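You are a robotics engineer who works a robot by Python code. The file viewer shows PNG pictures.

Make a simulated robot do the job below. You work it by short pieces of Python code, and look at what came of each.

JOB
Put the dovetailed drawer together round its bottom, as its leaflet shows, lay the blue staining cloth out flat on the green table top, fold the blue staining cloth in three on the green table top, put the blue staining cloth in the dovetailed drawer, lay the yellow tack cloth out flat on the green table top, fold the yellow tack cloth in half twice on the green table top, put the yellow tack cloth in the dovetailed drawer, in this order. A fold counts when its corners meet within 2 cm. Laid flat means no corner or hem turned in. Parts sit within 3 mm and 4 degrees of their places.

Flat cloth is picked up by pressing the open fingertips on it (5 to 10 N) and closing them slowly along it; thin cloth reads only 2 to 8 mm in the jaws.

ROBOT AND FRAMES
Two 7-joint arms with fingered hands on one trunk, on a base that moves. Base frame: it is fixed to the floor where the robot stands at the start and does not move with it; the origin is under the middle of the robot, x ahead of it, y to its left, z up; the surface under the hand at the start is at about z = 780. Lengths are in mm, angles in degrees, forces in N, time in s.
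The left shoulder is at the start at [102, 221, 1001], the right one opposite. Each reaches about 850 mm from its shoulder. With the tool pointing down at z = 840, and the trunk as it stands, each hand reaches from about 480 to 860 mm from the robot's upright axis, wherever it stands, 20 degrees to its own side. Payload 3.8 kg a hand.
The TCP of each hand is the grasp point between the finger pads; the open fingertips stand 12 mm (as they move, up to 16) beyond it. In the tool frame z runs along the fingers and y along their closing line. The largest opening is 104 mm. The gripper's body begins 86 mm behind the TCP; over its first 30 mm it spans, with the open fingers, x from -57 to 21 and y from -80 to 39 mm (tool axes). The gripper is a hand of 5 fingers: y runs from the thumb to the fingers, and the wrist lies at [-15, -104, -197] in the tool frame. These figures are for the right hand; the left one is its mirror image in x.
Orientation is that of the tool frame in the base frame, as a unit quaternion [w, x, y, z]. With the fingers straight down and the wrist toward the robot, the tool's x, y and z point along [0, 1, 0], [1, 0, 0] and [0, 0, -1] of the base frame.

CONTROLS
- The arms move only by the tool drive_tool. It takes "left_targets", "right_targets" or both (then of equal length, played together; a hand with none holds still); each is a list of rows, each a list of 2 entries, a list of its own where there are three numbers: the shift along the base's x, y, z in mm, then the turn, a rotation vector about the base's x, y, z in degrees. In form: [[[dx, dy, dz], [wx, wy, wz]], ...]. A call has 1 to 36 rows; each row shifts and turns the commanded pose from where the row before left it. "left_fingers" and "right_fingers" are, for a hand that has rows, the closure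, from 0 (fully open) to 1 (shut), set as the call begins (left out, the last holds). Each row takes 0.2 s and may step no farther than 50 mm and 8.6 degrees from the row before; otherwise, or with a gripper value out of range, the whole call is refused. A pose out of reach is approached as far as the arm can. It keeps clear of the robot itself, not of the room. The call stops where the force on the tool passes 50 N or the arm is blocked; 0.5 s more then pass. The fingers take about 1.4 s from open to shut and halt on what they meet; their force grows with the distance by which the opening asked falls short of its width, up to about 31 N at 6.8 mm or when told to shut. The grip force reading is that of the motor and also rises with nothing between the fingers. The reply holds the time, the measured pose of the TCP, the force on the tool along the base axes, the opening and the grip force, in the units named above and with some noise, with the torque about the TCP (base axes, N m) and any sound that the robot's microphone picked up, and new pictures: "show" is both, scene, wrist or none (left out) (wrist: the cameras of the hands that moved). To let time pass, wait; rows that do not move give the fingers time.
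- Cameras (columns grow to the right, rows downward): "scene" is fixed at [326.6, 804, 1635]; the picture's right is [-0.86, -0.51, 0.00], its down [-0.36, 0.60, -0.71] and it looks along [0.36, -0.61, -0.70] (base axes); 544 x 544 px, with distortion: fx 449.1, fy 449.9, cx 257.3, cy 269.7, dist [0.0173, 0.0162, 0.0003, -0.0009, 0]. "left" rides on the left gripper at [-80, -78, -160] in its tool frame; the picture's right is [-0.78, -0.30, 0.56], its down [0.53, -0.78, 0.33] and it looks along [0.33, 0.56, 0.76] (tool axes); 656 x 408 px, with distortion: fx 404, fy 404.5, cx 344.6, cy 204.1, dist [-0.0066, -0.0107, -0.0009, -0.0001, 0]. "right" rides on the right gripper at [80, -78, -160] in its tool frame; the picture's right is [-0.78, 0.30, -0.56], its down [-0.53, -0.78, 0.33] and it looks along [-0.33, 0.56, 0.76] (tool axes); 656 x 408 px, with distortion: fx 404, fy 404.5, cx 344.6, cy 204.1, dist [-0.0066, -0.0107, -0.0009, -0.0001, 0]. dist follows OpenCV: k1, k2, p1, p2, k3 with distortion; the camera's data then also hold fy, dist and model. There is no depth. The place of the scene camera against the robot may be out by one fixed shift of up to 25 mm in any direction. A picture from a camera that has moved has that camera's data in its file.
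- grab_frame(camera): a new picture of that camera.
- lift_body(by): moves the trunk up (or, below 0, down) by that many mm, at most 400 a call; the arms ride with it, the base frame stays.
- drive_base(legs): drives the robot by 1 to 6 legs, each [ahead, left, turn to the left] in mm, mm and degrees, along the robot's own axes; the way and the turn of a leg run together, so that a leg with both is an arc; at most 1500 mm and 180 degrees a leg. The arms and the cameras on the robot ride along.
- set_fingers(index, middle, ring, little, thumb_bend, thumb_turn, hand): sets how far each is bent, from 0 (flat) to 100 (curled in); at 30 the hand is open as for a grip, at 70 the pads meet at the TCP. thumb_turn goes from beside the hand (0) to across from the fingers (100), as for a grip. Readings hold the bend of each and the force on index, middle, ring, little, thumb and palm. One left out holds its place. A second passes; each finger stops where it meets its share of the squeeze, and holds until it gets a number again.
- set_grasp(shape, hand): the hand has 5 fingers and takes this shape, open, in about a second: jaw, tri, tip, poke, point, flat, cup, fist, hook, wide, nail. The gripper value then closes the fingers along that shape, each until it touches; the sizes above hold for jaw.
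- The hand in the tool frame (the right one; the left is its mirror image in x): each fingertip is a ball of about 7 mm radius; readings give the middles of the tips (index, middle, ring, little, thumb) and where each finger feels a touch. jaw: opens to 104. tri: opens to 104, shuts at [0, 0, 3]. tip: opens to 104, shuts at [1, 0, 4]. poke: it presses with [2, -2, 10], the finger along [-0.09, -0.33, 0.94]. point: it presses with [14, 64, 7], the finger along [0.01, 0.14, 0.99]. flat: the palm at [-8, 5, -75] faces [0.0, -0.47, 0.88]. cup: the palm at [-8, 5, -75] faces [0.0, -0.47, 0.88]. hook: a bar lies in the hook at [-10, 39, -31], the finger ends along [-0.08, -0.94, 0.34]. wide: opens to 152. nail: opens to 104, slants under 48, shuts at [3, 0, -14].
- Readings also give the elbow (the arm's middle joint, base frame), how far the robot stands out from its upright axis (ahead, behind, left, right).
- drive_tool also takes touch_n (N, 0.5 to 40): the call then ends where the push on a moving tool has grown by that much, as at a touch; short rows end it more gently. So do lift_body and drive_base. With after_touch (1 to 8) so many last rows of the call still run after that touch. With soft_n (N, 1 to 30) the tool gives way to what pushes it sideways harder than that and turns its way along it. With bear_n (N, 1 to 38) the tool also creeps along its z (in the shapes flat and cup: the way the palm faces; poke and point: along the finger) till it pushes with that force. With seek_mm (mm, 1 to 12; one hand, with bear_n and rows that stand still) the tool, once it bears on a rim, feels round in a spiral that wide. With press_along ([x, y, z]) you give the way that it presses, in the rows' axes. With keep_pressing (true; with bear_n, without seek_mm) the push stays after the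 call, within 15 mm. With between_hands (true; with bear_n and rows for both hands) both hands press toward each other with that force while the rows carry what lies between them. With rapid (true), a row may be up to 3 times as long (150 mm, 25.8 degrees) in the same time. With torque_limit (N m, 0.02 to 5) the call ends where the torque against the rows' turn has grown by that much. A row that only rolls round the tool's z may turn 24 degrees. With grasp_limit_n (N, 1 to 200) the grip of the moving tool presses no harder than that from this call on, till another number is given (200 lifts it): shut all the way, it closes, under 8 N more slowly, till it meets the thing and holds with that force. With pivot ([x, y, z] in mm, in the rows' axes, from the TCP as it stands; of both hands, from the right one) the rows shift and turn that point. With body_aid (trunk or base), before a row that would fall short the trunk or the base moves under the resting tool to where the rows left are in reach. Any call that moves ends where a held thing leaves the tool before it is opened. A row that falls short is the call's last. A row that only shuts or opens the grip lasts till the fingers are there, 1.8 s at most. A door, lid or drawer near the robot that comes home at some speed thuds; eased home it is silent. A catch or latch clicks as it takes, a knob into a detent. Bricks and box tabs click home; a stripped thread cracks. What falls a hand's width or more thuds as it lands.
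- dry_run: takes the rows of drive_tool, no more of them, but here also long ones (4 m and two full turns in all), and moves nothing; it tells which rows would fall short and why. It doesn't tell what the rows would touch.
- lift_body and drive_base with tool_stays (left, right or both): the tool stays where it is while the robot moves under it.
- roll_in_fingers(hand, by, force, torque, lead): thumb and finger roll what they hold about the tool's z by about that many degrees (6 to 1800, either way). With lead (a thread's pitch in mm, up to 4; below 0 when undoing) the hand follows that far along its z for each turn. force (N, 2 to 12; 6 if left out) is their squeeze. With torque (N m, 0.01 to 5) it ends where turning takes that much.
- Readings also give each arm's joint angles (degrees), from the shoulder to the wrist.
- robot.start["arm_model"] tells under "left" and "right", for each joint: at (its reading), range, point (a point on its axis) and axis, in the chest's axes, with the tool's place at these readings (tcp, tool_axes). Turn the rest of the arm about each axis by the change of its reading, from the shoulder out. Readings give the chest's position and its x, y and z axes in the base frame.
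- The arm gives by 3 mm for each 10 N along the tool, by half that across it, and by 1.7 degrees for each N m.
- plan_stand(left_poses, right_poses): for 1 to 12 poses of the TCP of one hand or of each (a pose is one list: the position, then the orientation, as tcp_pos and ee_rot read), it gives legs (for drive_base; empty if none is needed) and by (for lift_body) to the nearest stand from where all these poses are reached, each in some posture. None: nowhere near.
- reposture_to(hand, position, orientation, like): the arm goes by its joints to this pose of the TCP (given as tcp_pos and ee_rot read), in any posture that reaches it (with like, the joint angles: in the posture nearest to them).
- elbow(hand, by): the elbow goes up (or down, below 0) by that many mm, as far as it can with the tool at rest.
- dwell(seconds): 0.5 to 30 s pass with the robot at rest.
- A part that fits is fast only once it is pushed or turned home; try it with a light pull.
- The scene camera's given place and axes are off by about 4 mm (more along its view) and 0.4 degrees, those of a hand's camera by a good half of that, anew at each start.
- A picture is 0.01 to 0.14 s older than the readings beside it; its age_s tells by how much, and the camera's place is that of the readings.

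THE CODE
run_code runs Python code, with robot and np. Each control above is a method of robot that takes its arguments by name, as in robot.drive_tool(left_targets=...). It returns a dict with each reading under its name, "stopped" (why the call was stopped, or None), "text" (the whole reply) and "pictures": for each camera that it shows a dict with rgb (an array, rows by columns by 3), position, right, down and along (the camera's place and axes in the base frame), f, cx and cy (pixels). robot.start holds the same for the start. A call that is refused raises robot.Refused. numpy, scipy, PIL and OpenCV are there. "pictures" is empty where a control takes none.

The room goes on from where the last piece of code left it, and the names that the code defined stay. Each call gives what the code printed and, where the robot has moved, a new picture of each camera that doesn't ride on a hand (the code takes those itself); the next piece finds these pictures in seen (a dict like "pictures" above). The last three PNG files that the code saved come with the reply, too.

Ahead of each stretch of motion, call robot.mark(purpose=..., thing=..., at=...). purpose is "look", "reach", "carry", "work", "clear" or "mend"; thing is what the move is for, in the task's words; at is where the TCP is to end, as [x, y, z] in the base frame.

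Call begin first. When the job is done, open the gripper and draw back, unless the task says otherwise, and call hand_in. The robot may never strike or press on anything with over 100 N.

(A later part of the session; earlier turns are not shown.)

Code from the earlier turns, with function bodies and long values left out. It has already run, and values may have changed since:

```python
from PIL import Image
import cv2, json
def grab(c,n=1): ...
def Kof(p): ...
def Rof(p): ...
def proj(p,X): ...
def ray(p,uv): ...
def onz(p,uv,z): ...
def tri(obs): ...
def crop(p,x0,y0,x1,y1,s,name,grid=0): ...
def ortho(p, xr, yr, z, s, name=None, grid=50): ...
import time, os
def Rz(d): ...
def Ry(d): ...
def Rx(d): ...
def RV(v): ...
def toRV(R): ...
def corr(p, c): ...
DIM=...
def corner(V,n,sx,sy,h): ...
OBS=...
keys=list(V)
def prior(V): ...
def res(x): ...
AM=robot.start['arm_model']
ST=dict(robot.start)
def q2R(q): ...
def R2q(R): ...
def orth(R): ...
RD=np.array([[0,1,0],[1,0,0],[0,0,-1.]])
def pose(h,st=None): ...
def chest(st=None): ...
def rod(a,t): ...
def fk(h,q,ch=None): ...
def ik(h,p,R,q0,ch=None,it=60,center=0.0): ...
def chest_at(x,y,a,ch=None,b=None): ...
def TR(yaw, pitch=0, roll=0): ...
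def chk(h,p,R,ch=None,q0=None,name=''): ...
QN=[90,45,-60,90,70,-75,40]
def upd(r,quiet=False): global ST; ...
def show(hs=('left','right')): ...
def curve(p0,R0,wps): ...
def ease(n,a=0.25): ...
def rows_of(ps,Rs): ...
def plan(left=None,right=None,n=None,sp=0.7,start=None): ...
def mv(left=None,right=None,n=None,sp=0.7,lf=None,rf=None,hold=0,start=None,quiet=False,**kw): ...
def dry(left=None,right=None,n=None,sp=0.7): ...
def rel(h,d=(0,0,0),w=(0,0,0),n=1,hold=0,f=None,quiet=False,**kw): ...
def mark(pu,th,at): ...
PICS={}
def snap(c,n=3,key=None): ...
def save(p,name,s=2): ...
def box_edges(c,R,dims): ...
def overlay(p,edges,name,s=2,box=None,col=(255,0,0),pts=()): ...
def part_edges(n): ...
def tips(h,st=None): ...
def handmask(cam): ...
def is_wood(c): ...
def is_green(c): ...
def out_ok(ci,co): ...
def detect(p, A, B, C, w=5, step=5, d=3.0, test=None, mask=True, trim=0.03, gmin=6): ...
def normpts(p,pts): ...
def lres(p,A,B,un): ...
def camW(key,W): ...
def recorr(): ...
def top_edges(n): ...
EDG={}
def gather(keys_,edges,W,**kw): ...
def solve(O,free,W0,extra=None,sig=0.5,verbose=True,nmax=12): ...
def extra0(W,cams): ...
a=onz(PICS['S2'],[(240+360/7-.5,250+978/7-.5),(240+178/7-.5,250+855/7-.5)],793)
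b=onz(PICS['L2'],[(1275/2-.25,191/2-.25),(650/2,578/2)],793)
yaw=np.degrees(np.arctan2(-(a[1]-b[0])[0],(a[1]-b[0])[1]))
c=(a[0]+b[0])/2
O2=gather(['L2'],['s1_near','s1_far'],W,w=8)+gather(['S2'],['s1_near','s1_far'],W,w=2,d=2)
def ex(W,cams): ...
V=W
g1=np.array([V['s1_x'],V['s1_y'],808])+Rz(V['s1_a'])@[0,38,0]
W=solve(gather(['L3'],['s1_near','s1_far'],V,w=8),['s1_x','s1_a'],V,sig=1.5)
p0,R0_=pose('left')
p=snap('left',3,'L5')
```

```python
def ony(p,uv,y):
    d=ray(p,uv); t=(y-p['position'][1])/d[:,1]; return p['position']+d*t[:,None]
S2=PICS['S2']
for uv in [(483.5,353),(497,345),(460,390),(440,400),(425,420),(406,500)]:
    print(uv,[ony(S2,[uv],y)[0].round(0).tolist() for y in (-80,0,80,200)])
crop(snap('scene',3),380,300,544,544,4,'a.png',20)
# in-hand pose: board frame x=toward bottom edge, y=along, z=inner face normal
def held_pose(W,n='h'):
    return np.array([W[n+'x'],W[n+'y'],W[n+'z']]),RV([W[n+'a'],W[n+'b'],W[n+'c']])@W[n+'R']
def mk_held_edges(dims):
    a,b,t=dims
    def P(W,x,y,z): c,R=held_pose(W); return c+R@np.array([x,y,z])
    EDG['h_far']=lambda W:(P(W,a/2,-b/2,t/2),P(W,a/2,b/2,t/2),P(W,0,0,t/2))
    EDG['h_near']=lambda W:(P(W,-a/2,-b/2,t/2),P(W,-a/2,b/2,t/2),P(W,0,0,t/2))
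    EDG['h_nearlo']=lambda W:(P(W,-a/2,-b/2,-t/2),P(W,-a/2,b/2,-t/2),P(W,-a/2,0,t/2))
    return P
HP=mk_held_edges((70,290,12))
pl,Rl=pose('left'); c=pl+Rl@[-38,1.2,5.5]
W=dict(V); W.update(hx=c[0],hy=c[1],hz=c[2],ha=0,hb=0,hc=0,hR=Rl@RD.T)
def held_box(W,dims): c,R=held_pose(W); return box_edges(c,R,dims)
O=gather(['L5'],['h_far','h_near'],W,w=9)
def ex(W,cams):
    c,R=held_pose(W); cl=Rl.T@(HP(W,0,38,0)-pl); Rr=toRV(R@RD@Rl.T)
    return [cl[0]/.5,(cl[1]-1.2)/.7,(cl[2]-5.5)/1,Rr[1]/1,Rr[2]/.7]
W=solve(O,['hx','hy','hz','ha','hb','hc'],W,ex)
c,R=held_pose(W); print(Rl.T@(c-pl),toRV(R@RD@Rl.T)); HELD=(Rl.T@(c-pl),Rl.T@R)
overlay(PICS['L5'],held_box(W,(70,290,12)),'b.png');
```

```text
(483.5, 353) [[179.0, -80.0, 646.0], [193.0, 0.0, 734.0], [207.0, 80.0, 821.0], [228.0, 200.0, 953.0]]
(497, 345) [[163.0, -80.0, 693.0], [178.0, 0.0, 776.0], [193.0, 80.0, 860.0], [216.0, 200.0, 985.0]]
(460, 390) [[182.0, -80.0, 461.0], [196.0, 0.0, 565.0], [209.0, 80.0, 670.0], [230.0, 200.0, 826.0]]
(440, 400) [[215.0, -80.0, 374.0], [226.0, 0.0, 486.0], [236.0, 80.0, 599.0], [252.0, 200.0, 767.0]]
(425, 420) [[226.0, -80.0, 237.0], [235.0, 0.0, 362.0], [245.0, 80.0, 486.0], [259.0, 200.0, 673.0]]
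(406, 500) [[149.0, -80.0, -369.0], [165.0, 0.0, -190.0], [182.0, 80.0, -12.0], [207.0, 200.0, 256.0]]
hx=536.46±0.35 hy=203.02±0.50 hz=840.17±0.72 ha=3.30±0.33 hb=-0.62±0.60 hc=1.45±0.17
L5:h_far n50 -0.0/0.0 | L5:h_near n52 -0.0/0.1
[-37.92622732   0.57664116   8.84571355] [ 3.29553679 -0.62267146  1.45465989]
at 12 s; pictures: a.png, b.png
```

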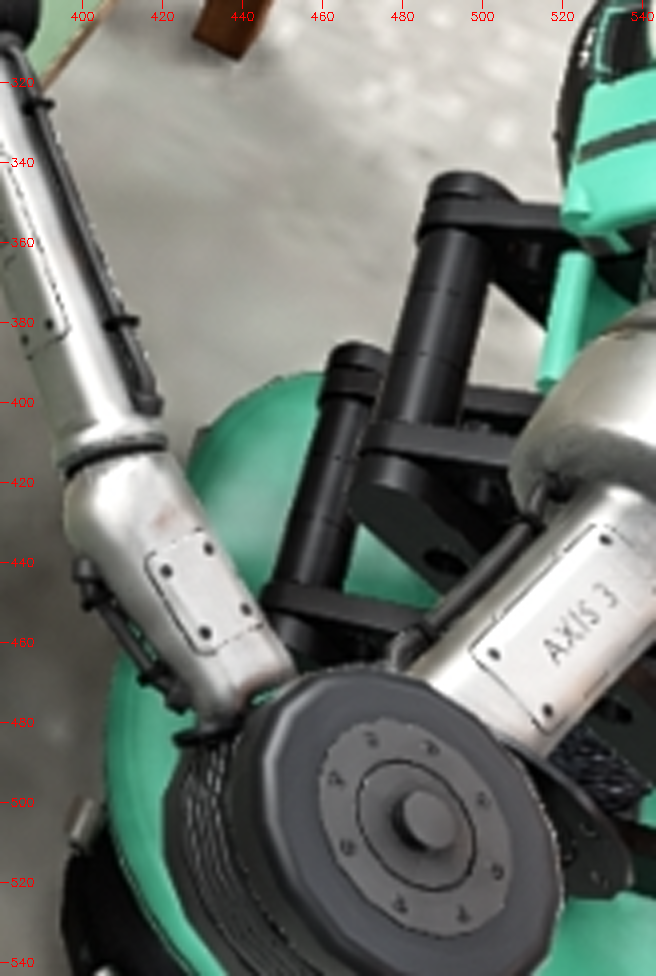

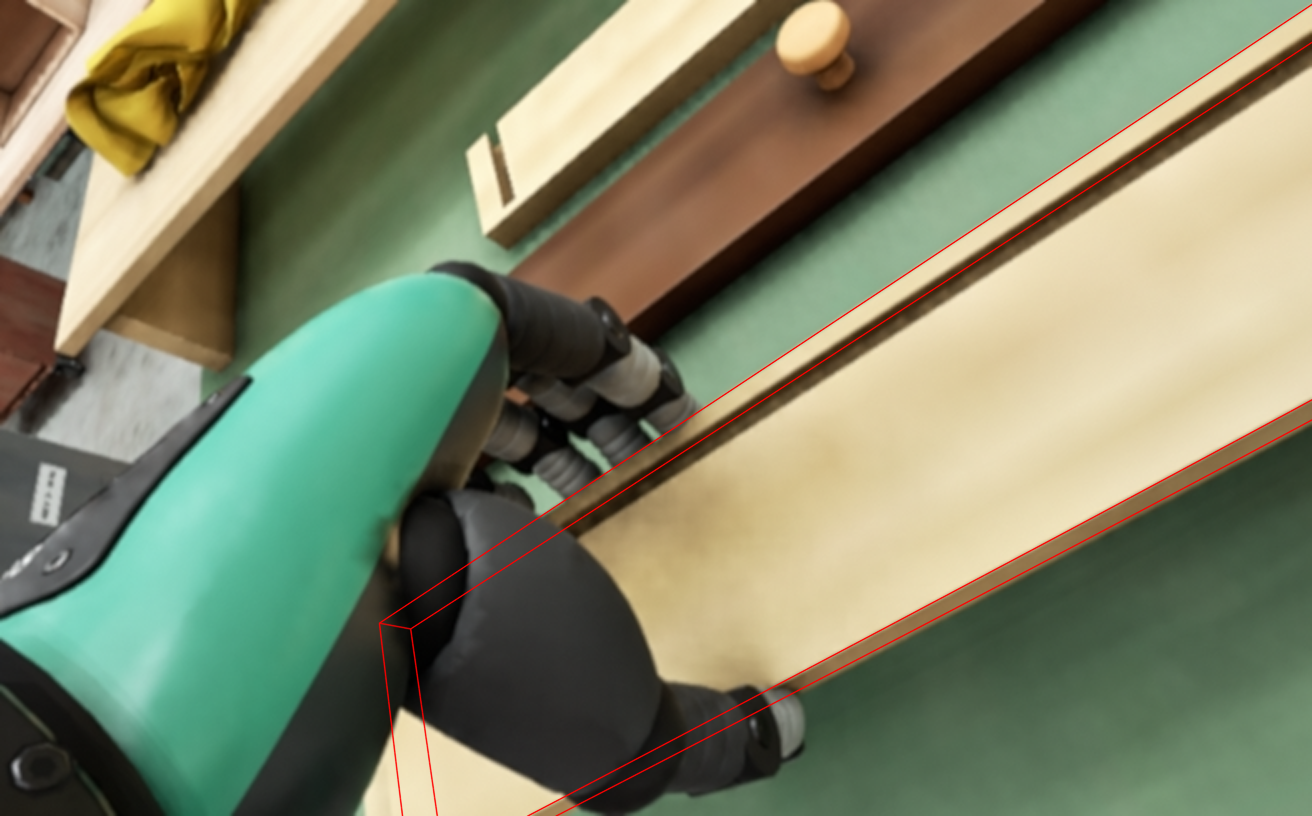

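```python
AB=V['bot_a']; CB=np.array([V['bot_x'],V['bot_y'],0])
def C(u,v,z): return CB+Rz(AB)@[u,v,0]+[0,0,z]
bB=C(-575,0,0); chB=chest_at(bB[0],bB[1],AB); print(bB)
RP=np.array([[0,0,1],[1,0,0],[0,1,0.]])
res_=[]
for u in (-40,10,60):
  for v in (-60,0):
    for z in (900,950,1000):
      for pit in (-15,-30):
        for yaw in (0,20,40):
            Rb=Rz(AB+yaw)@Ry(-pit); cb=C(u,v,z)
            Rl_=Rb@HELD[1].T; pl_=cb-Rl_@HELD[0]
            a=ik('left',pl_,Rl_,QN,chB,it=50,center=.4); b=ik('right',cb+Rb@[9,-20,0],Rb@RP,[70,35,-70,120,-30,-80,50],chB,it=50,center=.4)
            if a[1]<1 and b[1]<1: res_.append((min(a[3],b[3]),u,v,z,pit,yaw,a[0].round(0),b[0].round(0),b[4][3].round(0)))
res_.sort(key=lambda t:-t[0])
for t in res_[:12]: print(t)
# groove position on the board
c,R=held_pose(W); xs=np.arange(40,15,-.1); prof=[]
for x in xs:
    uv=proj(PICS['L5'],[c+R@[x,y,6] for y in range(-70,-10,3)]).astype(np.float32)
    prof.append(cv2.remap(PICS['L5']['rgb'].astype(np.float32),uv[None,:,0].copy(),uv[None,:,1].copy(),cv2.INTER_CUBIC).mean())
g=np.gradient(prof); print([(round(35-xs[i],1),round(g[i],1)) for i in range(1,len(g)-1) if abs(g[i])>1.5 and abs(g[i])>=abs(g[i-1]) and abs(g[i])>abs(g[i+1])])
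```

```text
[  32.15406331 -372.97151566    0.        ]
(np.float64(27.23640935767365), 60, -60, 900, -15, 0, array([117.,  14., -81.,  70.,  77., -88.,  56.]), array([ 54.,  37., -59., 116., -60., -61.,  90.]), array([ 238., -780.,  806.]))
(np.float64(27.18456262950886), 60, 0, 900, -15, 0, array([116.,  24., -80.,  78.,  78., -88.,  54.]), array([ 56.,  26., -62., 111., -63., -64.,  85.]), array([ 266., -732.,  791.]))
(np.float64(24.324944534945473), 10, 0, 900, -15, 0, array([118.,  30., -82.,  92.,  81., -89.,  62.]), array([ 50.,  28., -63., 120., -65., -67.,  81.]), array([ 241., -738.,  777.]))
(np.float64(24.185598436150343), 60, 0, 950, -15, 0, array([122.,  22., -81.,  73.,  83., -91.,  51.]), array([ 60.,  25., -59., 114., -55., -65.,  78.]), array([ 282., -732.,  804.]))
(np.float64(23.700439641816914), 60, -60, 950, -15, 0, array([123.,  12., -81.,  65.,  82., -91.,  54.]), array([ 58.,  37., -56., 120., -52., -62.,  82.]), array([ 253., -783.,  819.]))
(np.float64(22.941858648699764), 60, 0, 900, -15, 20, array([120.,  24., -86.,  82.,  79., -92.,  77.]), array([ 55.,  36., -56., 112., -63., -39., 101.]), array([ 244., -778.,  808.]))
(np.float64(22.764949880140534), 60, -60, 900, -15, 20, array([121.,  13., -86.,  74.,  78., -92.,  80.]), array([ 51.,  45., -51., 115., -65., -35., 109.]), array([ 211., -814.,  823.]))
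(np.float64(22.09231086734657), 10, 0, 900, -15, 20, array([123.,  29., -88.,  95.,  82., -93.,  86.]), array([ 52.,  41., -59., 122., -62., -45.,  98.]), array([ 223., -795.,  811.]))
(np.float64(21.01027504185835), 60, -60, 1000, -15, 0, array([128.,   8., -80.,  58.,  85., -94.,  50.]), array([ 63.,  36., -53., 123., -43., -63.,  75.]), array([ 271., -782.,  834.]))
(np.float64(20.894397830141784), 60, 0, 1000, -15, 0, array([128.,  19., -80.,  66.,  86., -94.,  48.]), array([ 65.,  24., -57., 117., -47., -66.,  71.]), array([ 301., -730.,  821.]))
(np.float64(20.35274813789563), 60, 0, 950, -15, 20, array([126.,  22., -86.,  77.,  83., -95.,  75.]), array([ 59.,  36., -54., 116., -50., -40.,  91.]), array([ 258., -782.,  822.]))
(np.float64(20.23293162101261), 10, 0, 950, -15, 0, array([125.,  28., -82.,  87.,  86., -91.,  60.]), array([ 54.,  26., -60., 124., -58., -68.,  73.]), array([ 260., -735.,  788.]))
[(np.float64(0.0), np.float32(4.6)), (np.float64(5.5), np.float32(-11.6)), (np.float64(9.5), np.float32(2.7)), (np.float64(12.3), np.float32(11.5))]
at 12 s; pictures: none, as the robot has not moved
```

```python
TA=-9.4
def tabclear(pts):
    # distance of upper arm / forearm axis from the table slab
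    X=np.r_[np.linspace(pts[1],pts[3],6),np.linspace(pts[3],pts[5],8)]; U=X@Rz(TA)
    d=np.stack([np.maximum(385-U[:,0],0),np.maximum(np.maximum(U[:,1]-695,-815-U[:,1]),0),np.maximum(U[:,2]-781,0)],1)
    return np.linalg.norm(d,axis=1).min()
def family(h,p,R,q0,ch):
    q,e,a,mg,pts=ik(h,p,R,q0,ch,it=60,center=.3)
    if e>1 or a>.3: return []
    out=[(q,mg,pts)]
    for sg in (1,-1):
        qq=q.copy(); last=None
        for i in range(18):
            t,Rt,pts,axs=fk(h,qq,ch); n=np.linalg.svd(np.r_[np.cross(axs,t-pts).T/300,axs.T])[2][-1]
            n=n*(sg*np.sign(n[0]) if last is None else np.sign(n@last)); last=n
            qq,e,a,mg,pts=ik(h,p,R,np.clip(qq+n*8,*AM[h]['rg'].T),ch,it=8)
            if e>1 or mg<1: break
            out.append((qq,mg,pts))
    return out
def bestq(h,p,R,q0,ch,cl=110):
    F=[f for f in family(h,np.array(p,float),R,q0,ch) if tabclear(f[2])>cl]
    return max(F,key=lambda f:f[1]) if F else None
res_=[]
for u in (10,60):
  for v in (-60,0):
    for z in (930,1000):
      for pit in (-15,-30):
        for yaw in (0,20):
            Rb=Rz(AB+yaw)@Ry(-pit); cb=C(u,v,z)
            Rl_=Rb@HELD[1].T; pl_=cb-Rl_@HELD[0]
            a=ik('left',pl_,Rl_,QN,chB,it=50,center=.4); b=bestq('right',cb+Rb@[9,-20,0],Rb@RP,[70,35,-70,120,-30,-80,50],chB,130)
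            if a[1]<1 and b: res_.append((round(min(a[3],b[1])),u,v,z,pit,yaw,a[0].round(0),b[0].round(0),b[2][3].round(0)))
res_.sort(key=lambda t:-t[0])
for t in res_[:12]: print(t)
```

```text
(21, 60, -60, 1000, -15, 0, array([128.,   8., -80.,  58.,  85., -94.,  50.]), array([ 88.,  44., -78., 123., -36., -75.,  90.]), array([ 294., -818.,  926.]))
(21, 60, 0, 1000, -15, 0, array([128.,  19., -80.,  66.,  86., -94.,  48.]), array([ 89.,  33., -80., 117., -37., -80.,  87.]), array([ 333., -772.,  918.]))
(18, 10, 0, 1000, -15, 0, array([130.,  26., -82.,  81.,  90., -95.,  57.]), array([ 90.,  34., -84., 126., -37., -88.,  85.]), array([ 330., -779.,  923.]))
(17, 10, 0, 930, -30, 0, array([124.,  21., -86.,  72.,  97., -96.,  52.]), array([ 91.,  35., -87., 127., -23., -91.,  87.]), array([ 329., -780.,  924.]))
(17, 60, -60, 930, -30, 0, array([121.,   0., -81.,  40.,  89., -98.,  41.]), array([ 85.,  45., -78., 124., -23., -76.,  87.]), array([ 290., -818.,  916.]))
(17, 60, -60, 930, -30, 20, array([123.,   7., -85.,  53.,  92., -98.,  68.]), array([ 81.,  56., -72., 122., -23., -44.,  92.]), array([ 243., -853.,  922.]))
(17, 60, -60, 1000, -15, 20, array([132.,   8., -85.,  62.,  86., -98.,  73.]), array([ 79.,  54., -68., 122., -40., -44., 103.]), array([ 247., -849.,  917.]))
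(17, 60, 0, 930, -30, 0, array([122.,  12., -83.,  52.,  92., -98.,  41.]), array([ 91.,  33., -84., 118., -22., -83.,  88.]), array([ 333., -774.,  923.]))
(17, 60, 0, 930, -30, 20, array([123.,  17., -86.,  62.,  93., -98.,  66.]), array([ 84.,  45., -75., 119., -22., -51.,  89.]), array([ 287., -819.,  911.]))
(17, 60, 0, 1000, -15, 20, array([132.,  19., -86.,  70.,  87., -98.,  71.]), array([ 88.,  44., -77., 118., -38., -53., 101.]), array([ 295., -818.,  927.]))
(15, 10, 0, 930, -30, 20, array([126.,  25., -88.,  79.,  97., -97.,  76.]), array([ 86.,  49., -81., 129., -23., -59.,  91.]), array([ 276., -833.,  924.]))
(15, 10, 0, 1000, -15, 20, array([135.,  25., -87.,  85.,  91., -98.,  79.]), array([ 87.,  48., -79., 129., -37., -59.,  98.]), array([ 280., -830.,  927.]))
at 12 s; pictures: none, as the robot has not moved
```

```python
def base(): return np.array(ST['robot x, y, heading'],float)
def leg_to(x,y,a):
    b=base(); th=a-b[2]; d=Rz(-b[2]-th/2)@[x-b[0],y-b[1],0]; d=d/np.sinc(np.radians(th/2)/np.pi)
    return [float(round(d[0],1)),float(round(d[1],1)),float(round(th,2))]
def carried(p,R,frm,to):
    Q=Rz(to[2]-frm[2]); return Q@(np.array(p)-[frm[0],frm[1],0])+[to[0],to[1],0],Q@R
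Rb=Rz(AB)@Ry(22); cb=C(30,0,980)
Rl_=Rb@HELD[1].T; pl_=cb-Rl_@HELD[0]
standB=np.array([bB[0],bB[1],AB])
p1,R1=carried(pl_,Rl_,standB,base())
dry(left=[(p1,R1)])
mark('carry','drawer side',pl_)
mv(left=[(p1,R1)],sp=0.5)
print(leg_to(*standB))
r=upd(robot.drive_base(legs=[leg_to(*standB)])); print(r['text'][-600:])
p=snap('left',3,'L6'); save(p,'a.png'); p=snap('right',3,'R1'); save(p,'b.png')
```

```text
9 rows; every row is in reach
left fingertips at the last pose, as now bent (base frame): [[641.0, 34.0, 968.0], [641.0, 51.0, 968.0], [643.0, 68.0, 971.0], [644.0, 84.0, 982.0], [569.0, 41.0, 999.0]]
t 16.2 stopped: None base [-2.7, 0.3, 0.1] []
  l [604.7  40.4 987.4] z [-0.374 -0.063 -0.925] y [ 0.928 -0.022 -0.373] F [0.1, 0.2, -1.0] M [0.08, 0.01, -0.04] w 58.1 g 30.9 ff [16.0, 9.2, 4.4, 0.0, 28.9, 0.1] q [119, 18, -67, 69, 79, -105, 50]
[59.7, -370.4, -7.84]
t 19.2 stopped: None base [34.6, -376.7, -7.9] []
  l [ 640.7 -421.4  987.9] z [-0.379 -0.011 -0.925] y [ 0.916 -0.149 -0.373] F [-0.1, 0.1, -1.6] M [0.08, -0.04, 0.01] w 58.1 g 31.3 ff [16.4, 8.9, 4.1, 0.0, 28.5, 0.0] q [118, 18, -67, 69, 79, -105, 50]
  r [ 492.1 -684.6 1068.5] z [-0.003  0.    -1.   ] y [ 0.991 -0.134 -0.003] F [0.8, 0.1, 0.4] M [0.0, 0.0, -0.01] w 103.5 g 0.0 ff [0.1, 0.0, 0.0, 0.1, 0.0, 0.0] q [14, 124, 40, 113, 111, -74, 43]
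ht_shape: jaw
right_bend: [30.0, 30.0, 30.0, 30.0, 30.0, 97.0]
right_finger forces: [0.1, 0.0, 0.0, 0.1, 0.0, 0.0]
right_fingertips: [[5.5, 57.9, 2.4], [-11.1, 59.3, 3.7], [-28.0, 59.0, -0.2], [-44.0, 57.3, -18.2], [-0.4, -58.8, 2.2]]
right_joint angles: [14.4, 124.3, 39.9, 112.6, 110.9, -74.4, 42.6]
right_elbow: [113.2, -844.7, 1174.3]
trunk travel left (down, up): [-98.0, 359.0]
robot x, y, heading: [34.6, -376.7, -7.9]
stands out: [685.0, 352.0, 364.0, 531.0]
chest position: [100.2, -387.8, 1012.0]
chest axes: [[0.9355, -0.129, -0.3288], [0.1365, 0.9906, -0.0003], [0.3258, -0.0446, 0.9444]]
at 19 s; pictures: scene, a.png, b.png
```

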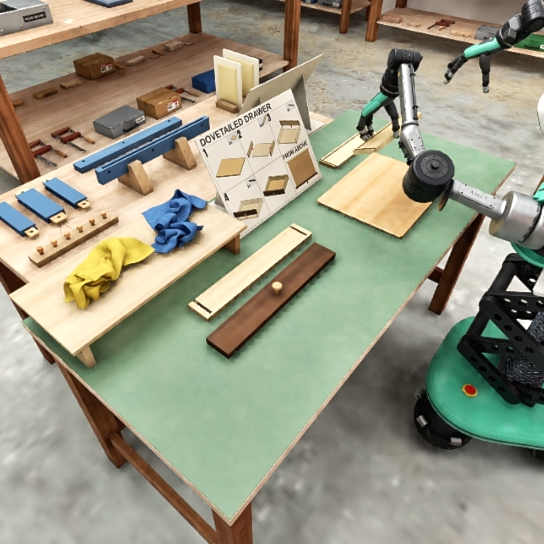

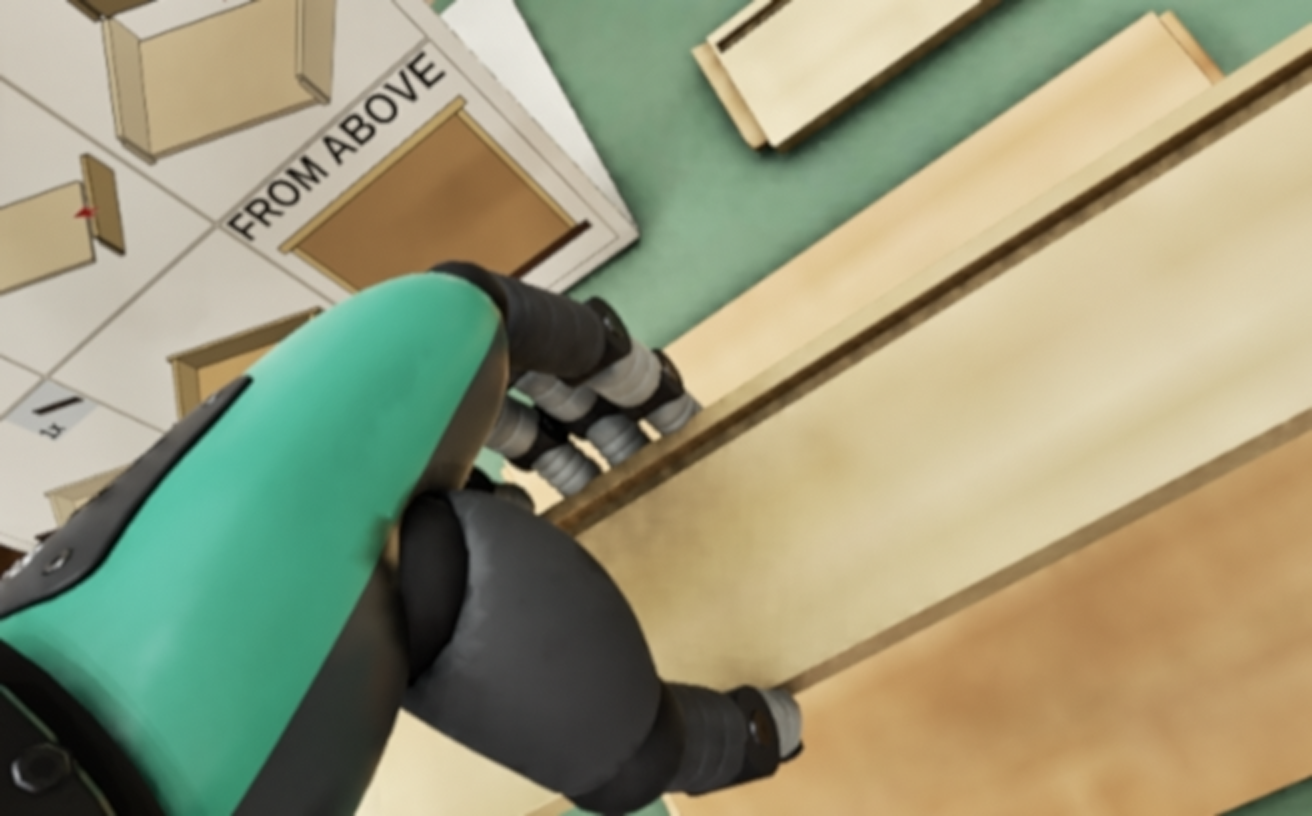

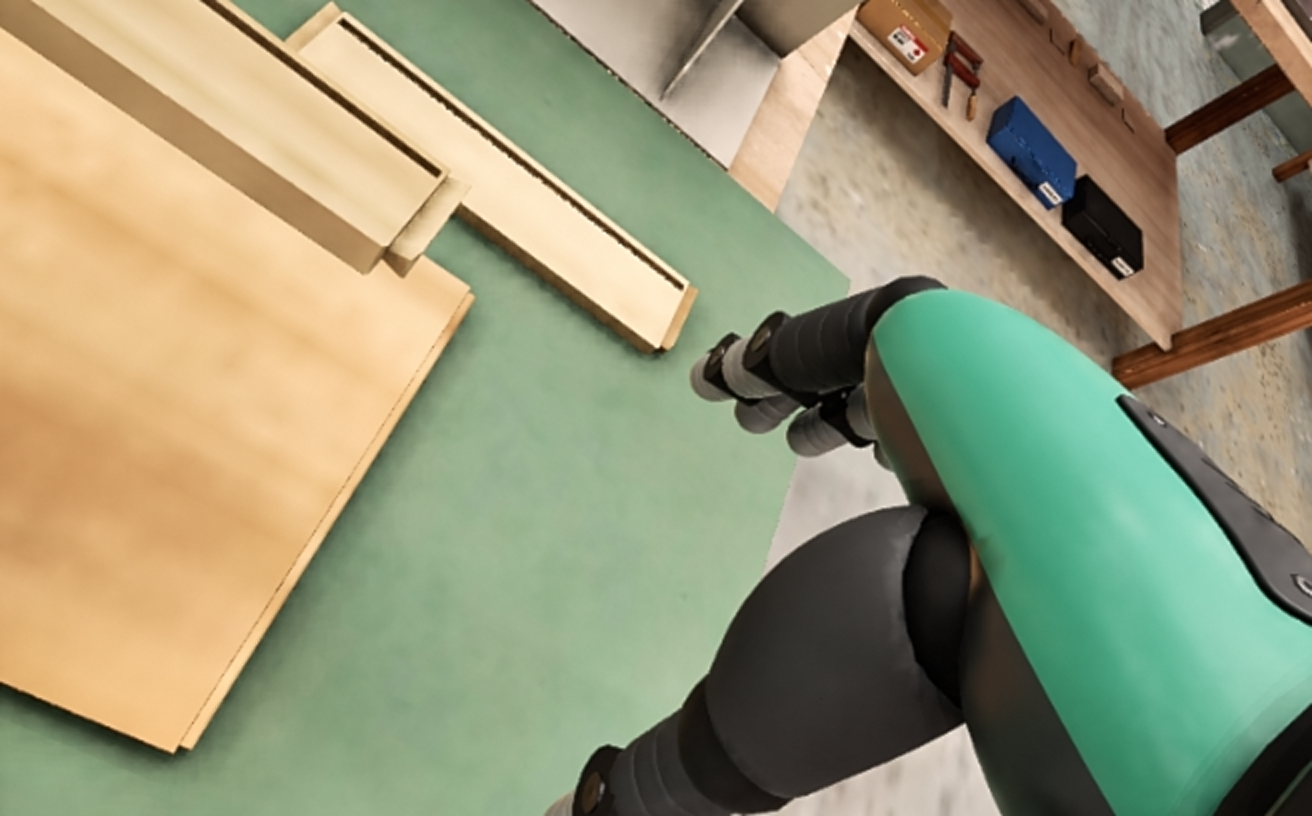

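```python
R1=PICS['R1']=snap('right',8); L6=PICS['L6']=snap('left',6)
a=crop(R1,160,70,260,170,7,'a.png',10); b=crop(R1,50,320,150,408,7,'a.png',10); c=crop(R1,280,110,380,210,7,'a.png',10); d=crop(R1,120,0,220,88,7,'a.png',10)
Image.fromarray(np.vstack([np.hstack([a,c]),np.hstack([b,d])])).save('a.png')
a=crop(L6,330,0,430,90,7,'b.png',10); b=crop(L6,540,0,640,90,7,'b.png',10); Image.fromarray(np.hstack([a,b])).save('b.png')
overlay(R1,part_edges('bot')+part_edges('s2'),'c.png');
```

```text
at 19 s; pictures: a.png, b.png, c.png
```

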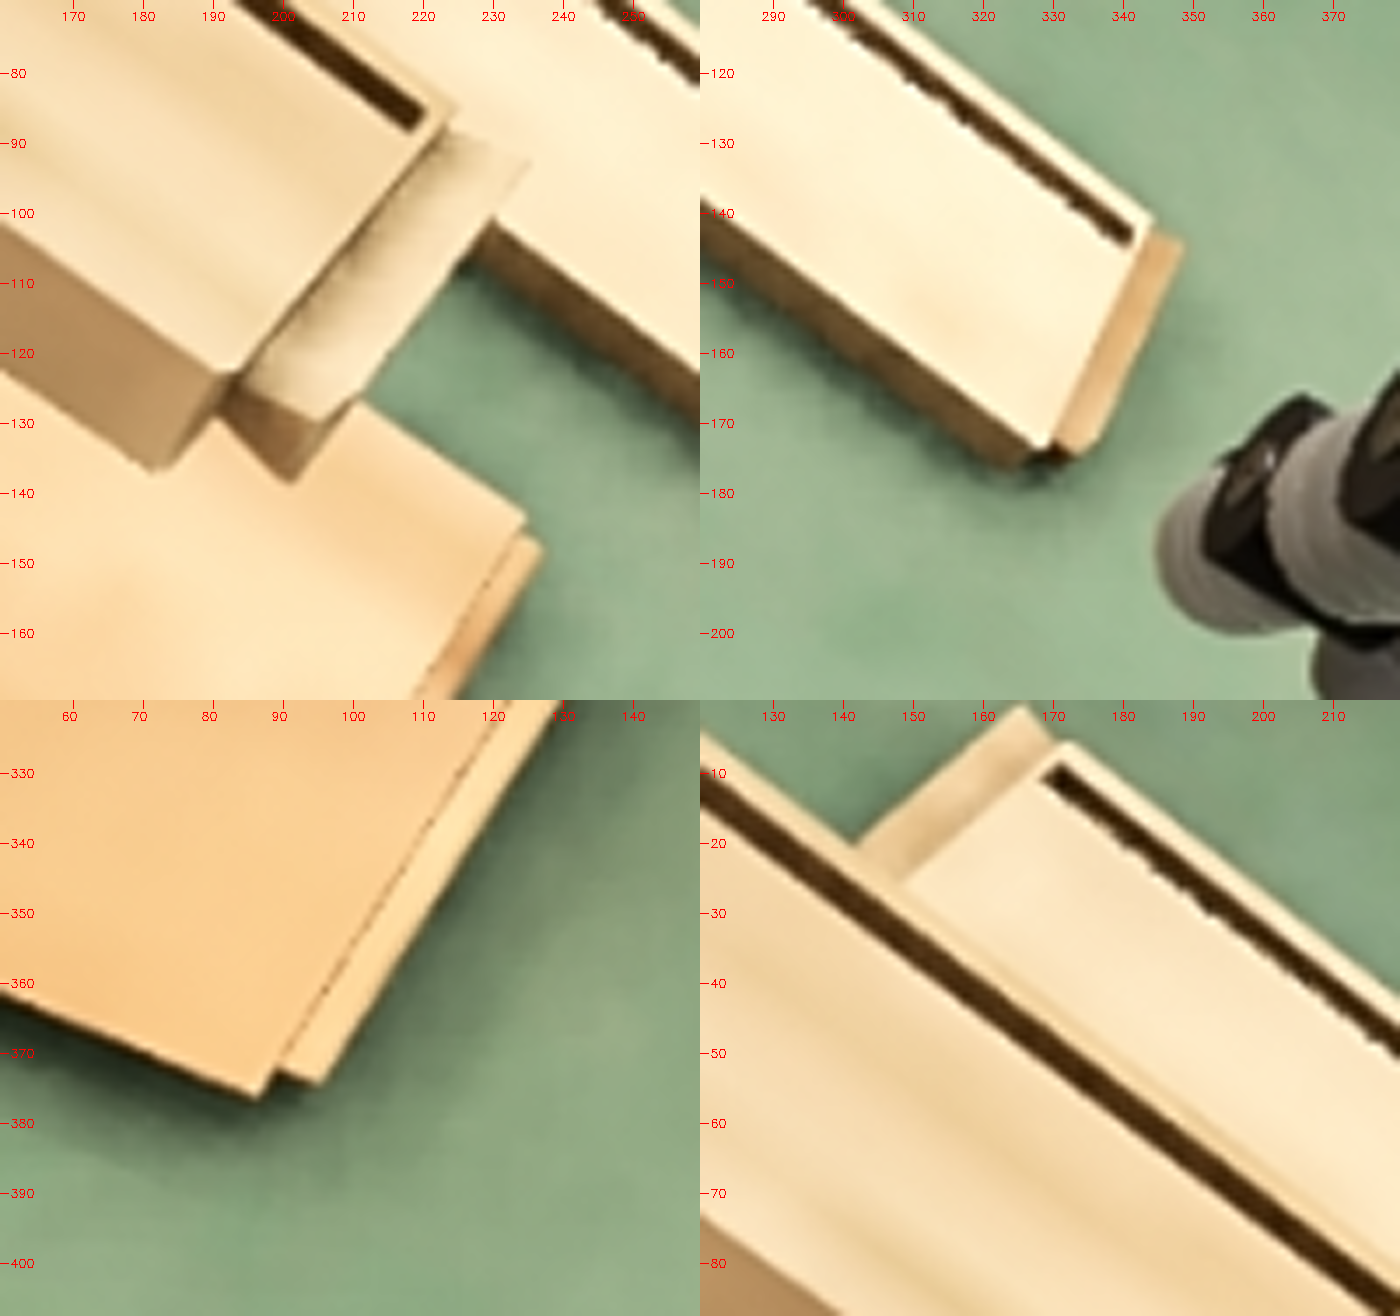

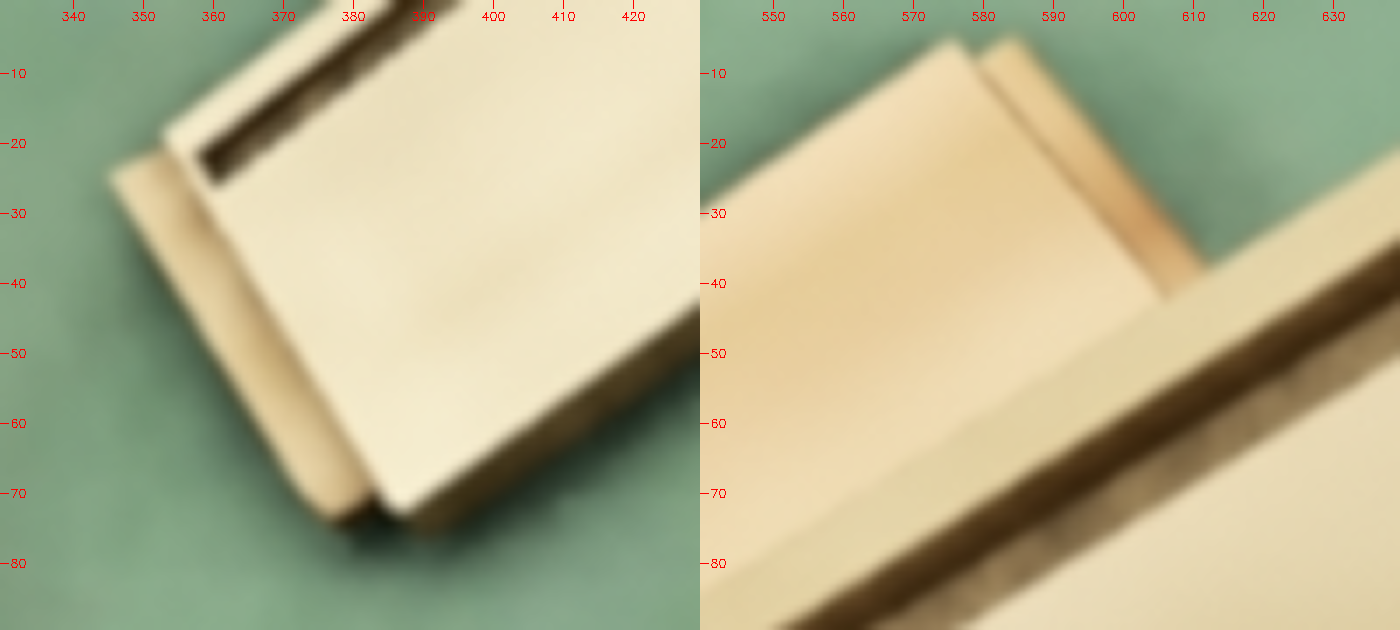

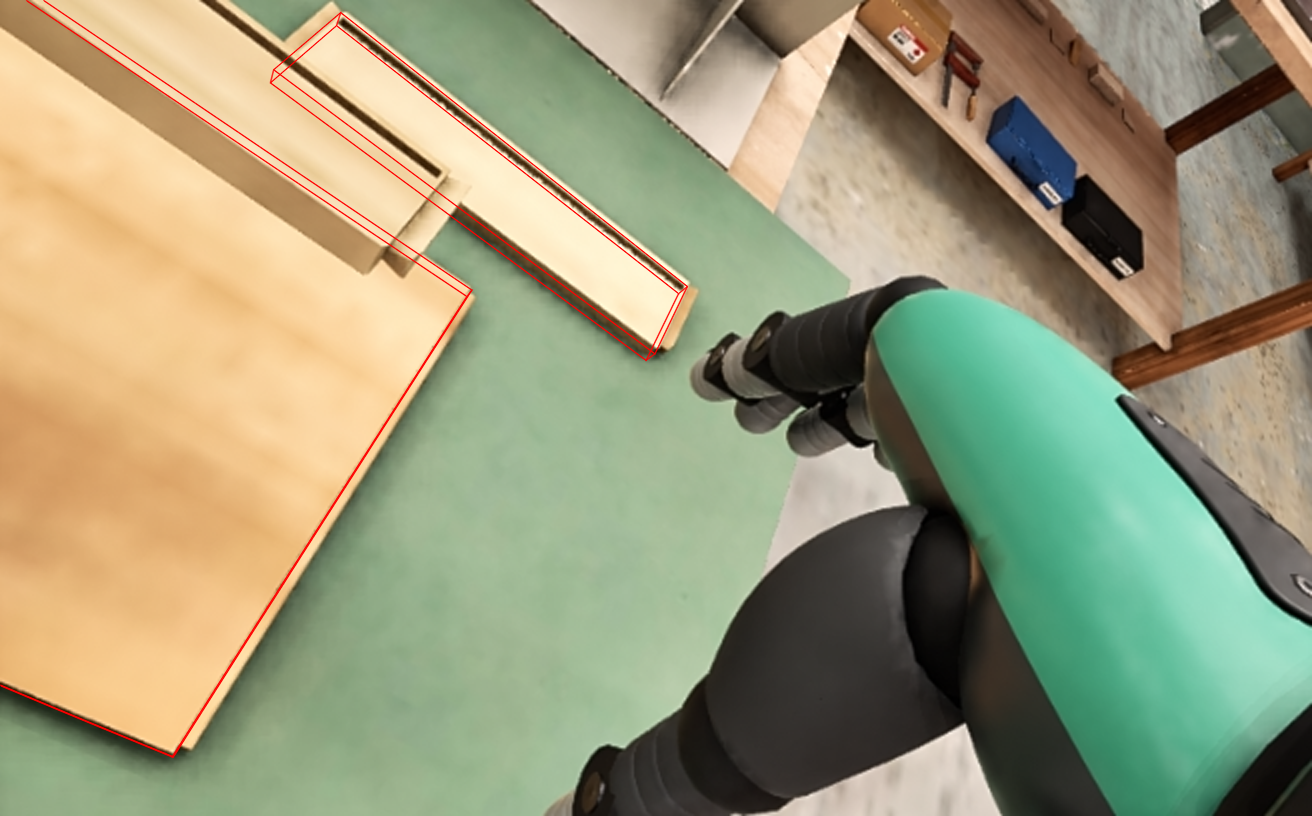

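```python
def PB(W,n,x,y,z): return np.array([W[n+'_x'],W[n+'_y'],W['zt']])+Rz(W[n+'_a'])@np.array([x,y,z])
V.update(tg=5.,ti=3.,gi=2.5,tl=9.)
def tong(W,sx,sy): return PB(W,'bot',sx*(W['Db']/2-W['ti']),sy*(W['Wb']/2+W['tg']),W['tbo'])
EDG['tong_left']=lambda W:(tong(W,-1,1),tong(W,1,1),corner(W,'bot',0,0,1))
EDG['tong_right']=lambda W:(tong(W,-1,-1),tong(W,1,-1),corner(W,'bot',0,0,1))
pl,Rl=pose('left'); c=pl+Rl@HELD[0]; V.update(hx=c[0],hy=c[1],hz=c[2],ha=0,hb=0,hc=0,hR=Rl@HELD[1]@Rx(1.5))
cn=lambda n,a,b,h:(lambda W:corner(W,n,a,b,h))
PT=[('R1',cn('bot',1,-1,1),(235,143.5)),('R1',cn('bot',-1,-1,1),(86.5,376.6)),('R1',lambda W:tong(W,1,-1),(237.3,147.7)),('R1',lambda W:tong(W,-1,-1),(95.2,374.6)),
('L6',cn('bot',1,-1,1),(575.7,4.7)),('L6',lambda W:tong(W,1,-1),(584.5,4.3)),('R0',lambda W:tong(W,-1,1),(188.5,339)),('R0',lambda W:tong(W,1,1),(314.3,160.8)),
('R1',cn('s2',1,-1,1),(344.5,140.7)),('R1',cn('s2',-1,-1,1),(328.7,174.3)),('R1',cn('s2',1,1,1),(171.7,5)),('R1',cn('s2',-1,-1,0),(324,177)),('L6',cn('s2',1,1,1),(352.3,18.5)),('L6',cn('s2',-1,1,1),(386.5,73.8)),
('R1',lambda W:HP(W,35,-145,6),(225,84.7)),('R1',lambda W:HP(W,-35,-145,6),(192.7,123.5)),('R1',lambda W:HP(W,-35,-145,-6),(182.5,137.3)),
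('R1',lambda W:HP(W,35-5.4,-145+W['gi'],6),(220.6,85.6)),('R1',lambda W:HP(W,35-12.3,-145+W['gi'],6),(218,88.6)),
('L2',cn('back',1,1,1),(164.5,92.5)),('L2',cn('back',-1,1,1),(168.5,143)),('L3',cn('back',1,1,1),(199,50)),('L3',cn('back',-1,1,1),(205,93.5)),('L4',cn('back',1,1,1),(185,41)),('L4',cn('back',-1,1,1),(190,83.5)),('L5',cn('back',1,1,1),(233,75.5)),('L5',cn('back',-1,1,1),(242,117.5))]
stat=[e for e in EDG if e.split('_')[0] in('front','back','s2','bot','tong')]
O=gather(['L0','R0','L1','L2','L3','L4','L5'],stat,V,w=4)+gather(['S0','S1'],stat,V,w=2,d=2)+gather(['R1'],['bot_near','s2_far','tong_right'],V,w=4)+gather(['L6'],['bot_far','s2_near'],V,w=5)
O+=gather(['L6','R1'],['h_near'],V,w=6)
wp=['L0','R0','L1','L2','L3','L4','L5','L6','R1']
OBS=[o for o in OBS if o[0]!='s1']
def ex(W,cams):
    r=extra0(W,cams)+[(W['zt']-781.2)/.5,(W['Hs']-70)/.1,(W['Ls']-290)/.3,(W['Db']-290)/.3,(W['Hf']-70)/.1,(W['Hb']-70)/.2,(W['ts']-12)/.1]
    for k,f,uv in PT: r+=list((proj(cams[k],f(W))[0]-uv)/.6)
    for k in wp: r+=[W[f'{k}_{i}']/(.4 if i<3 else .06) for i in range(6)]
    cl=Rl.T@(HP(W,0,38,0)-pl); c,R=held_pose(W); r+=[cl[0]/3,(cl[1]-1.2)/.5,(cl[2]-5.5)/1,toRV(R@RD@Rl.T)[1]/2]
    return r
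fr=[k for k in keys if not k.startswith('s1')]+['tg','ti','gi','hx','hy','hz','ha','hb','hc']+[f'{k}_{i}' for k in wp for i in range(6)]
t0=time.time(); W=solve(O,fr,V,ex,sig=.7); print(time.time()-t0)
print([(k,(proj(camW(k,W),f(W))[0]-uv).round(1).tolist()) for k,f,uv in PT])
```

```text
zt=781.40±0.46 Lf=434.11±0.84 Hf=70.11±0.09 tf=18.23±0.54 Lb=421.92±0.70 Hb=69.39±0.15 tb=13.60±0.57 Ls=289.98±0.28 Hs=69.99±0.10 ts=11.99±0.10 Wb=369.93±0.72 Db=289.99±0.27 tbo=9.54±0.70 front_x=687.85±0.79 front_y=127.61±1.44 front_a=-9.30±0.09 back_x=785.41±0.85 back_y=71.43±1.41 back_a=-10.48±0.11 s2_x=806.06±0.88 s2_y=-652.89±1.49 s2_a=-9.40±0.15 bot_x=603.94±0.72 bot_y=-453.07±1.37 bot_a=-7.88±0.07 S0=-9.83±2.70 S1=7.99±2.85 S2=2.44±2.96 S3=0.25±0.13 S4=-0.31±0.11 S5=0.06±0.10 L0=0.40±1.21 L1=-0.89±1.02 L2=2.25±0.93 L3=-0.04±0.11 L4=0.07±0.10 L5=0.02±0.08 R0=0.88±1.25 R1=-1.16±1.24 R2=-0.68±0.84 R3=-0.05±0.12 R4=-0.06±0.12 R5=0.06±0.09 tg=5.64±0.29 ti=3.88±0.29 gi=2.06±0.46 hx=633.79±0.59 hy=-458.39±1.32 hz=980.89±0.76 ha=0.33±0.43 hb=0.40±0.46 hc=-0.42±0.29 L0_0=0.29±0.37 L0_1=0.22±0.36 L0_2=-0.27±0.38 L0_3=-0.04±0.05 L0_4=0.08±0.05 L0_5=-0.03±0.05 R0_0=0.01±0.37 R0_1=-0.38±0.37 R0_2=-0.05±0.37 R0_3=0.08±0.05 R0_4=0.00±0.05 R0_5=0.03±0.05 L1_0=-0.18±0.36 L1_1=-0.31±0.32 L1_2=0.11±0.37 L1_3=0.02±0.05 L1_4=-0.02±0.05 L1_5=-0.00±0.05 L2_0=0.26±0.32 L2_1=-0.22±0.28 L2_2=0.12±0.37 L2_3=0.03±0.05 L2_4=0.04±0.05 L2_5=0.01±0.05 L3_0=-0.08±0.32 L3_1=0.18±0.30 L3_2=0.15±0.38 L3_3=-0.05±0.05 L3_4=0.01±0.05 L3_5=-0.02±0.05 L4_0=0.27±0.32 L4_1=0.11±0.30 L4_2=0.05±0.38 L4_3=0.00±0.05 L4_4=0.02±0.05 L4_5=0.04±0.05 L5_0=-0.28±0.32 L5_1=0.15±0.30 L5_2=-0.22±0.38 L5_3=0.03±0.05 L5_4=-0.08±0.05 L5_5=0.00±0.05 L6_0=-0.27±0.38 L6_1=-0.16±0.37 L6_2=0.13±0.39 L6_3=0.01±0.06 L6_4=-0.05±0.06 L6_5=-0.01±0.06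 R1_0=0.02±0.37 R1_1=0.34±0.37 R1_2=0.02±0.37 R1_3=-0.09±0.05 R1_4=-0.00±0.05 R1_5=-0.02±0.05
L0:front_near n47 -0.1/0.1 | L0:front_far n46 +0.0/0.0 | L0:front_right n10 -0.0/0.1 | L0:back_near n53 -0.1/0.0 | L0:back_far n45 -0.0/0.1 | R0:front_near n22 -0.0/0.0 | R0:front_far n29 +0.1/0.0 | R0:front_right n12 +0.0/0.0 | R0:back_near n29 +0.0/0.0 | R0:back_far n22 -0.1/0.0 | R0:back_right n9 -0.0/0.0 | R0:bot_near n13 -0.1/0.0 | R0:bot_far n3 +0.2/0.0 | R0:tong_left n39 -0.0/0.0 | L1:front_near n54 -0.2/0.1 | L1:front_far n39 +0.0/0.1 | L1:back_near n38 +0.2/0.0 | L1:back_far n32 -0.1/0.0 | L2:front_near n38 -0.2/0.0 | L2:front_far n25 +0.3/0.1 | L2:back_near n36 +0.2/0.1 | L2:back_far n20 -0.2/0.0 | L2:back_left n10 -0.2/0.1 | L3:front_near n36 -0.2/0.0 | L3:front_far n34 +0.2/0.1 | L3:back_near n22 +0.2/0.0 | L3:back_far n9 -0.1/0.0 | L3:back_left n9 -0.1/0.1 | L4:front_near n34 -0.0/0.0 | L4:front_far n17 -0.1/0.1 | L4:back_near n19 +0.2/0.1 | L4:back_far n6 -0.2/0.0 | L4:back_left n9 -0.1/0.2 | L5:front_near n44 +0.0/0.0 | L5:front_far n31 +0.0/0.1 | L5:back_near n29 +0.1/0.0 | L5:back_far n16 -0.3/0.0 | L5:back_left n9 -0.1/0.1 | S0:front_near n27 -0.1/0.0 | S0:front_far n27 +0.0/0.0 | S0:front_left n6 -0.1/0.0 | S0:front_right n5 +0.1/0.0 | S0:back_near n25 -0.1/0.0 | S0:back_far n25 +0.1/0.0 | S0:back_left n5 -0.1/0.0 | S0:back_right n4 +0.4/0.1 | S0:s2_near n9 +0.1/0.0 | S0:s2_far n10 -0.7/0.0 | S0:bot_far n14 +0.3/0.0 | S0:tong_left n11 -0.2/0.1 | S0:tong_right n13 +0.0/0.1 | S1:front_near n17 -0.1/0.0 | S1:front_far n27 +0.0/0.0 | S1:front_left n6 -0.1/0.0 | S1:front_right n5 +0.1/0.0 | S1:back_near n25 -0.1/0.0 | S1:back_far n25 +0.1/0.0 | S1:back_left n5 -0.1/0.0 | S1:back_right n4 +0.4/0.1 | S1:s2_near n9 +0.1/0.0 | S1:s2_far n10 -0.7/0.0 | S1:bot_near n14 -0.0/0.0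 | S1:bot_far n14 +0.3/0.0 | S1:tong_left n17 -0.2/0.1 | S1:tong_right n15 +0.0/0.1 | R1:bot_near n13 +0.1/0.0 | R1:s2_far n40 +0.2/0.1 | R1:tong_right n48 -0.1/0.0 | L6:bot_far n50 -0.1/0.0 | L6:s2_near n22 +0.0/0.1 | L6:h_near n3 +0.3/1.8 | R1:h_near n35 +0.0/0.1
56.26274275779724
[('R1', [0.1, -0.4]), ('R1', [-0.3, -0.3]), ('R1', [0.3, 0.2]), ('R1', [0.1, -0.2]), ('L6', [-0.3, 0.3]), ('L6', [0.0, -0.3]), ('R0', [0.3, 0.2]), ('R0', [-0.1, -0.1]), ('R1', [-0.3, 0.2]), ('R1', [-0.2, -0.0]), ('R1', [-0.1, -0.1]), ('R1', [0.1, 0.5]), ('L6', [0.4, 0.3]), ('L6', [-0.4, -0.3]), ('R1', [0.1, 0.1]), ('R1', [-0.8, 0.5]), ('R1', [0.8, -0.8]), ('R1', [0.1, -0.1]), ('R1', [-0.2, 0.2]), ('L2', [-0.2, -0.6]), ('L2', [-0.6, -0.3]), ('L3', [-0.2, -0.2]), ('L3', [-0.4, 0.7]), ('L4', [-0.3, -1.4]), ('L4', [-0.5, 0.9]), ('L5', [-0.4, -0.6]), ('L5', [-0.6, 0.6])]
at 19 s; pictures: none, as the robot has not moved
```

```python
HP=mk_held_edges((70,290,14))
PT=[x for x in PT[:14]]+[('R1',lambda W:HP(W,35,-145,7),(225,84.7)),('R1',lambda W:HP(W,-35,-145,7),(192.7,123.5)),('R1',lambda W:HP(W,-35,-145,-7),(182.5,137.3)),
('R1',lambda W:HP(W,35-5.4,-145+W['gi'],7),(220.6,85.6)),('R1',lambda W:HP(W,35-12.3,-145+W['gi'],7),(218,88.6))]+PT[19:]
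W.update(Lf=434,Lb=422,Hf=70,Hb=70,Hs=70,tf=18,tb=14,ts=14,Ls=290,Wb=370,Db=290)
def ex(W,cams):
    r=extra0(W,cams)+[(W['zt']-780)/.5]
    for k,f,uv in PT: r+=list((proj(cams[k],f(W))[0]-uv)/.6)
    for k in wp: r+=[W[f'{k}_{i}']/(.4 if i<3 else .06) for i in range(6)]
    cl=Rl.T@(HP(W,0,38,0)-pl); c,R=held_pose(W); r+=[cl[0]/3,(cl[1]-1.2)/.5,(cl[2]-5.3)/1,toRV(R@RD@Rl.T)[1]/2]
    return r
fr2=[k for k in fr if k not in('Lf','Lb','Hf','Hb','Hs','tf','tb','ts','Ls','Wb','Db')]
W=solve(O,fr2,W,ex,sig=.7,verbose=False); print({k:round(W[k],2) for k in fr2 if '_' not in k or k[-1] in 'xya'})
V=W; recorr(); c,R=held_pose(W); HELD=(Rl.T@(c-pl),Rl.T@R); print(HELD[0],toRV(R@RD@Rl.T))
AB=V['bot_a']; CB=np.array([V['bot_x'],V['bot_y'],0])
Rr=R@RP; gr=c+R@[8,-20,0]; pre=gr-Rr[:,2]*75
b=bestq('right',pre,Rr,[70,35,-70,120,-30,-80,50],chest(),130); print(b[0].round(0),b[1],b[2][3].round(0))
b2=bestq('right',gr,Rr,b[0],chest(),130); print(b2[0].round(0),b2[1],b2[2][3].round(0))
dry(right=[(pre-[0,60,0],Rr),(pre,Rr),(gr,Rr)])
```

```text
{'zt': 780.54, 'tbo': 10.23, 'front_x': 688.68, 'front_y': 127.83, 'front_a': -9.33, 'back_x': 785.95, 'back_y': 71.72, 'back_a': -10.41, 's2_x': 805.87, 's2_y': -652.54, 's2_a': -9.34, 'bot_x': 604.25, 'bot_y': -452.88, 'bot_a': -7.85, 'S0': -10.68, 'S1': 10.48, 'S2': 3.19, 'S3': 0.35, 'S4': -0.3, 'S5': 0.09, 'L0': 0.53, 'L1': -0.19, 'L2': 3.35, 'L3': 0.06, 'L4': 0.04, 'L5': -0.03, 'R0': 1.22, 'R1': -1.14, 'R2': -0.58, 'R3': -0.01, 'R4': -0.11, 'R5': 0.09, 'tg': 5.58, 'ti': 3.84, 'gi': 1.81, 'hx': 633.77, 'hy': -458.16, 'hz': 980.06, 'ha': 0.58, 'hb': 0.33, 'hc': -0.12}
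[-36.75028279   2.04541464  10.28562184] [ 5.56464608 -0.4328679  -0.6304411 ]
[ 92.  32. -80. 136. -27. -99.  78.] 8.080462164526864 [ 339. -776.  925.]
[ 91.  33. -81. 123. -28. -88.  85.] 20.51288041432774 [ 336. -778.  920.]
19 rows; right hand would fall short: row 11, 12 (row 11: joint 4 at its end (1 is at the shoulder); short by 19.0 mm and 6.0 degrees; another posture of the arm reaches the last pose; with body_aid the robot looks for a place from which the rows are in reach)
right fingertips at the last pose, as now bent (base frame): [[664.0, -479.0, 1029.0], [663.0, -496.0, 1029.0], [656.0, -512.0, 1030.0], [636.0, -525.0, 1035.0], [619.0, -475.0, 921.0]]
at 19 s; pictures: scene
```

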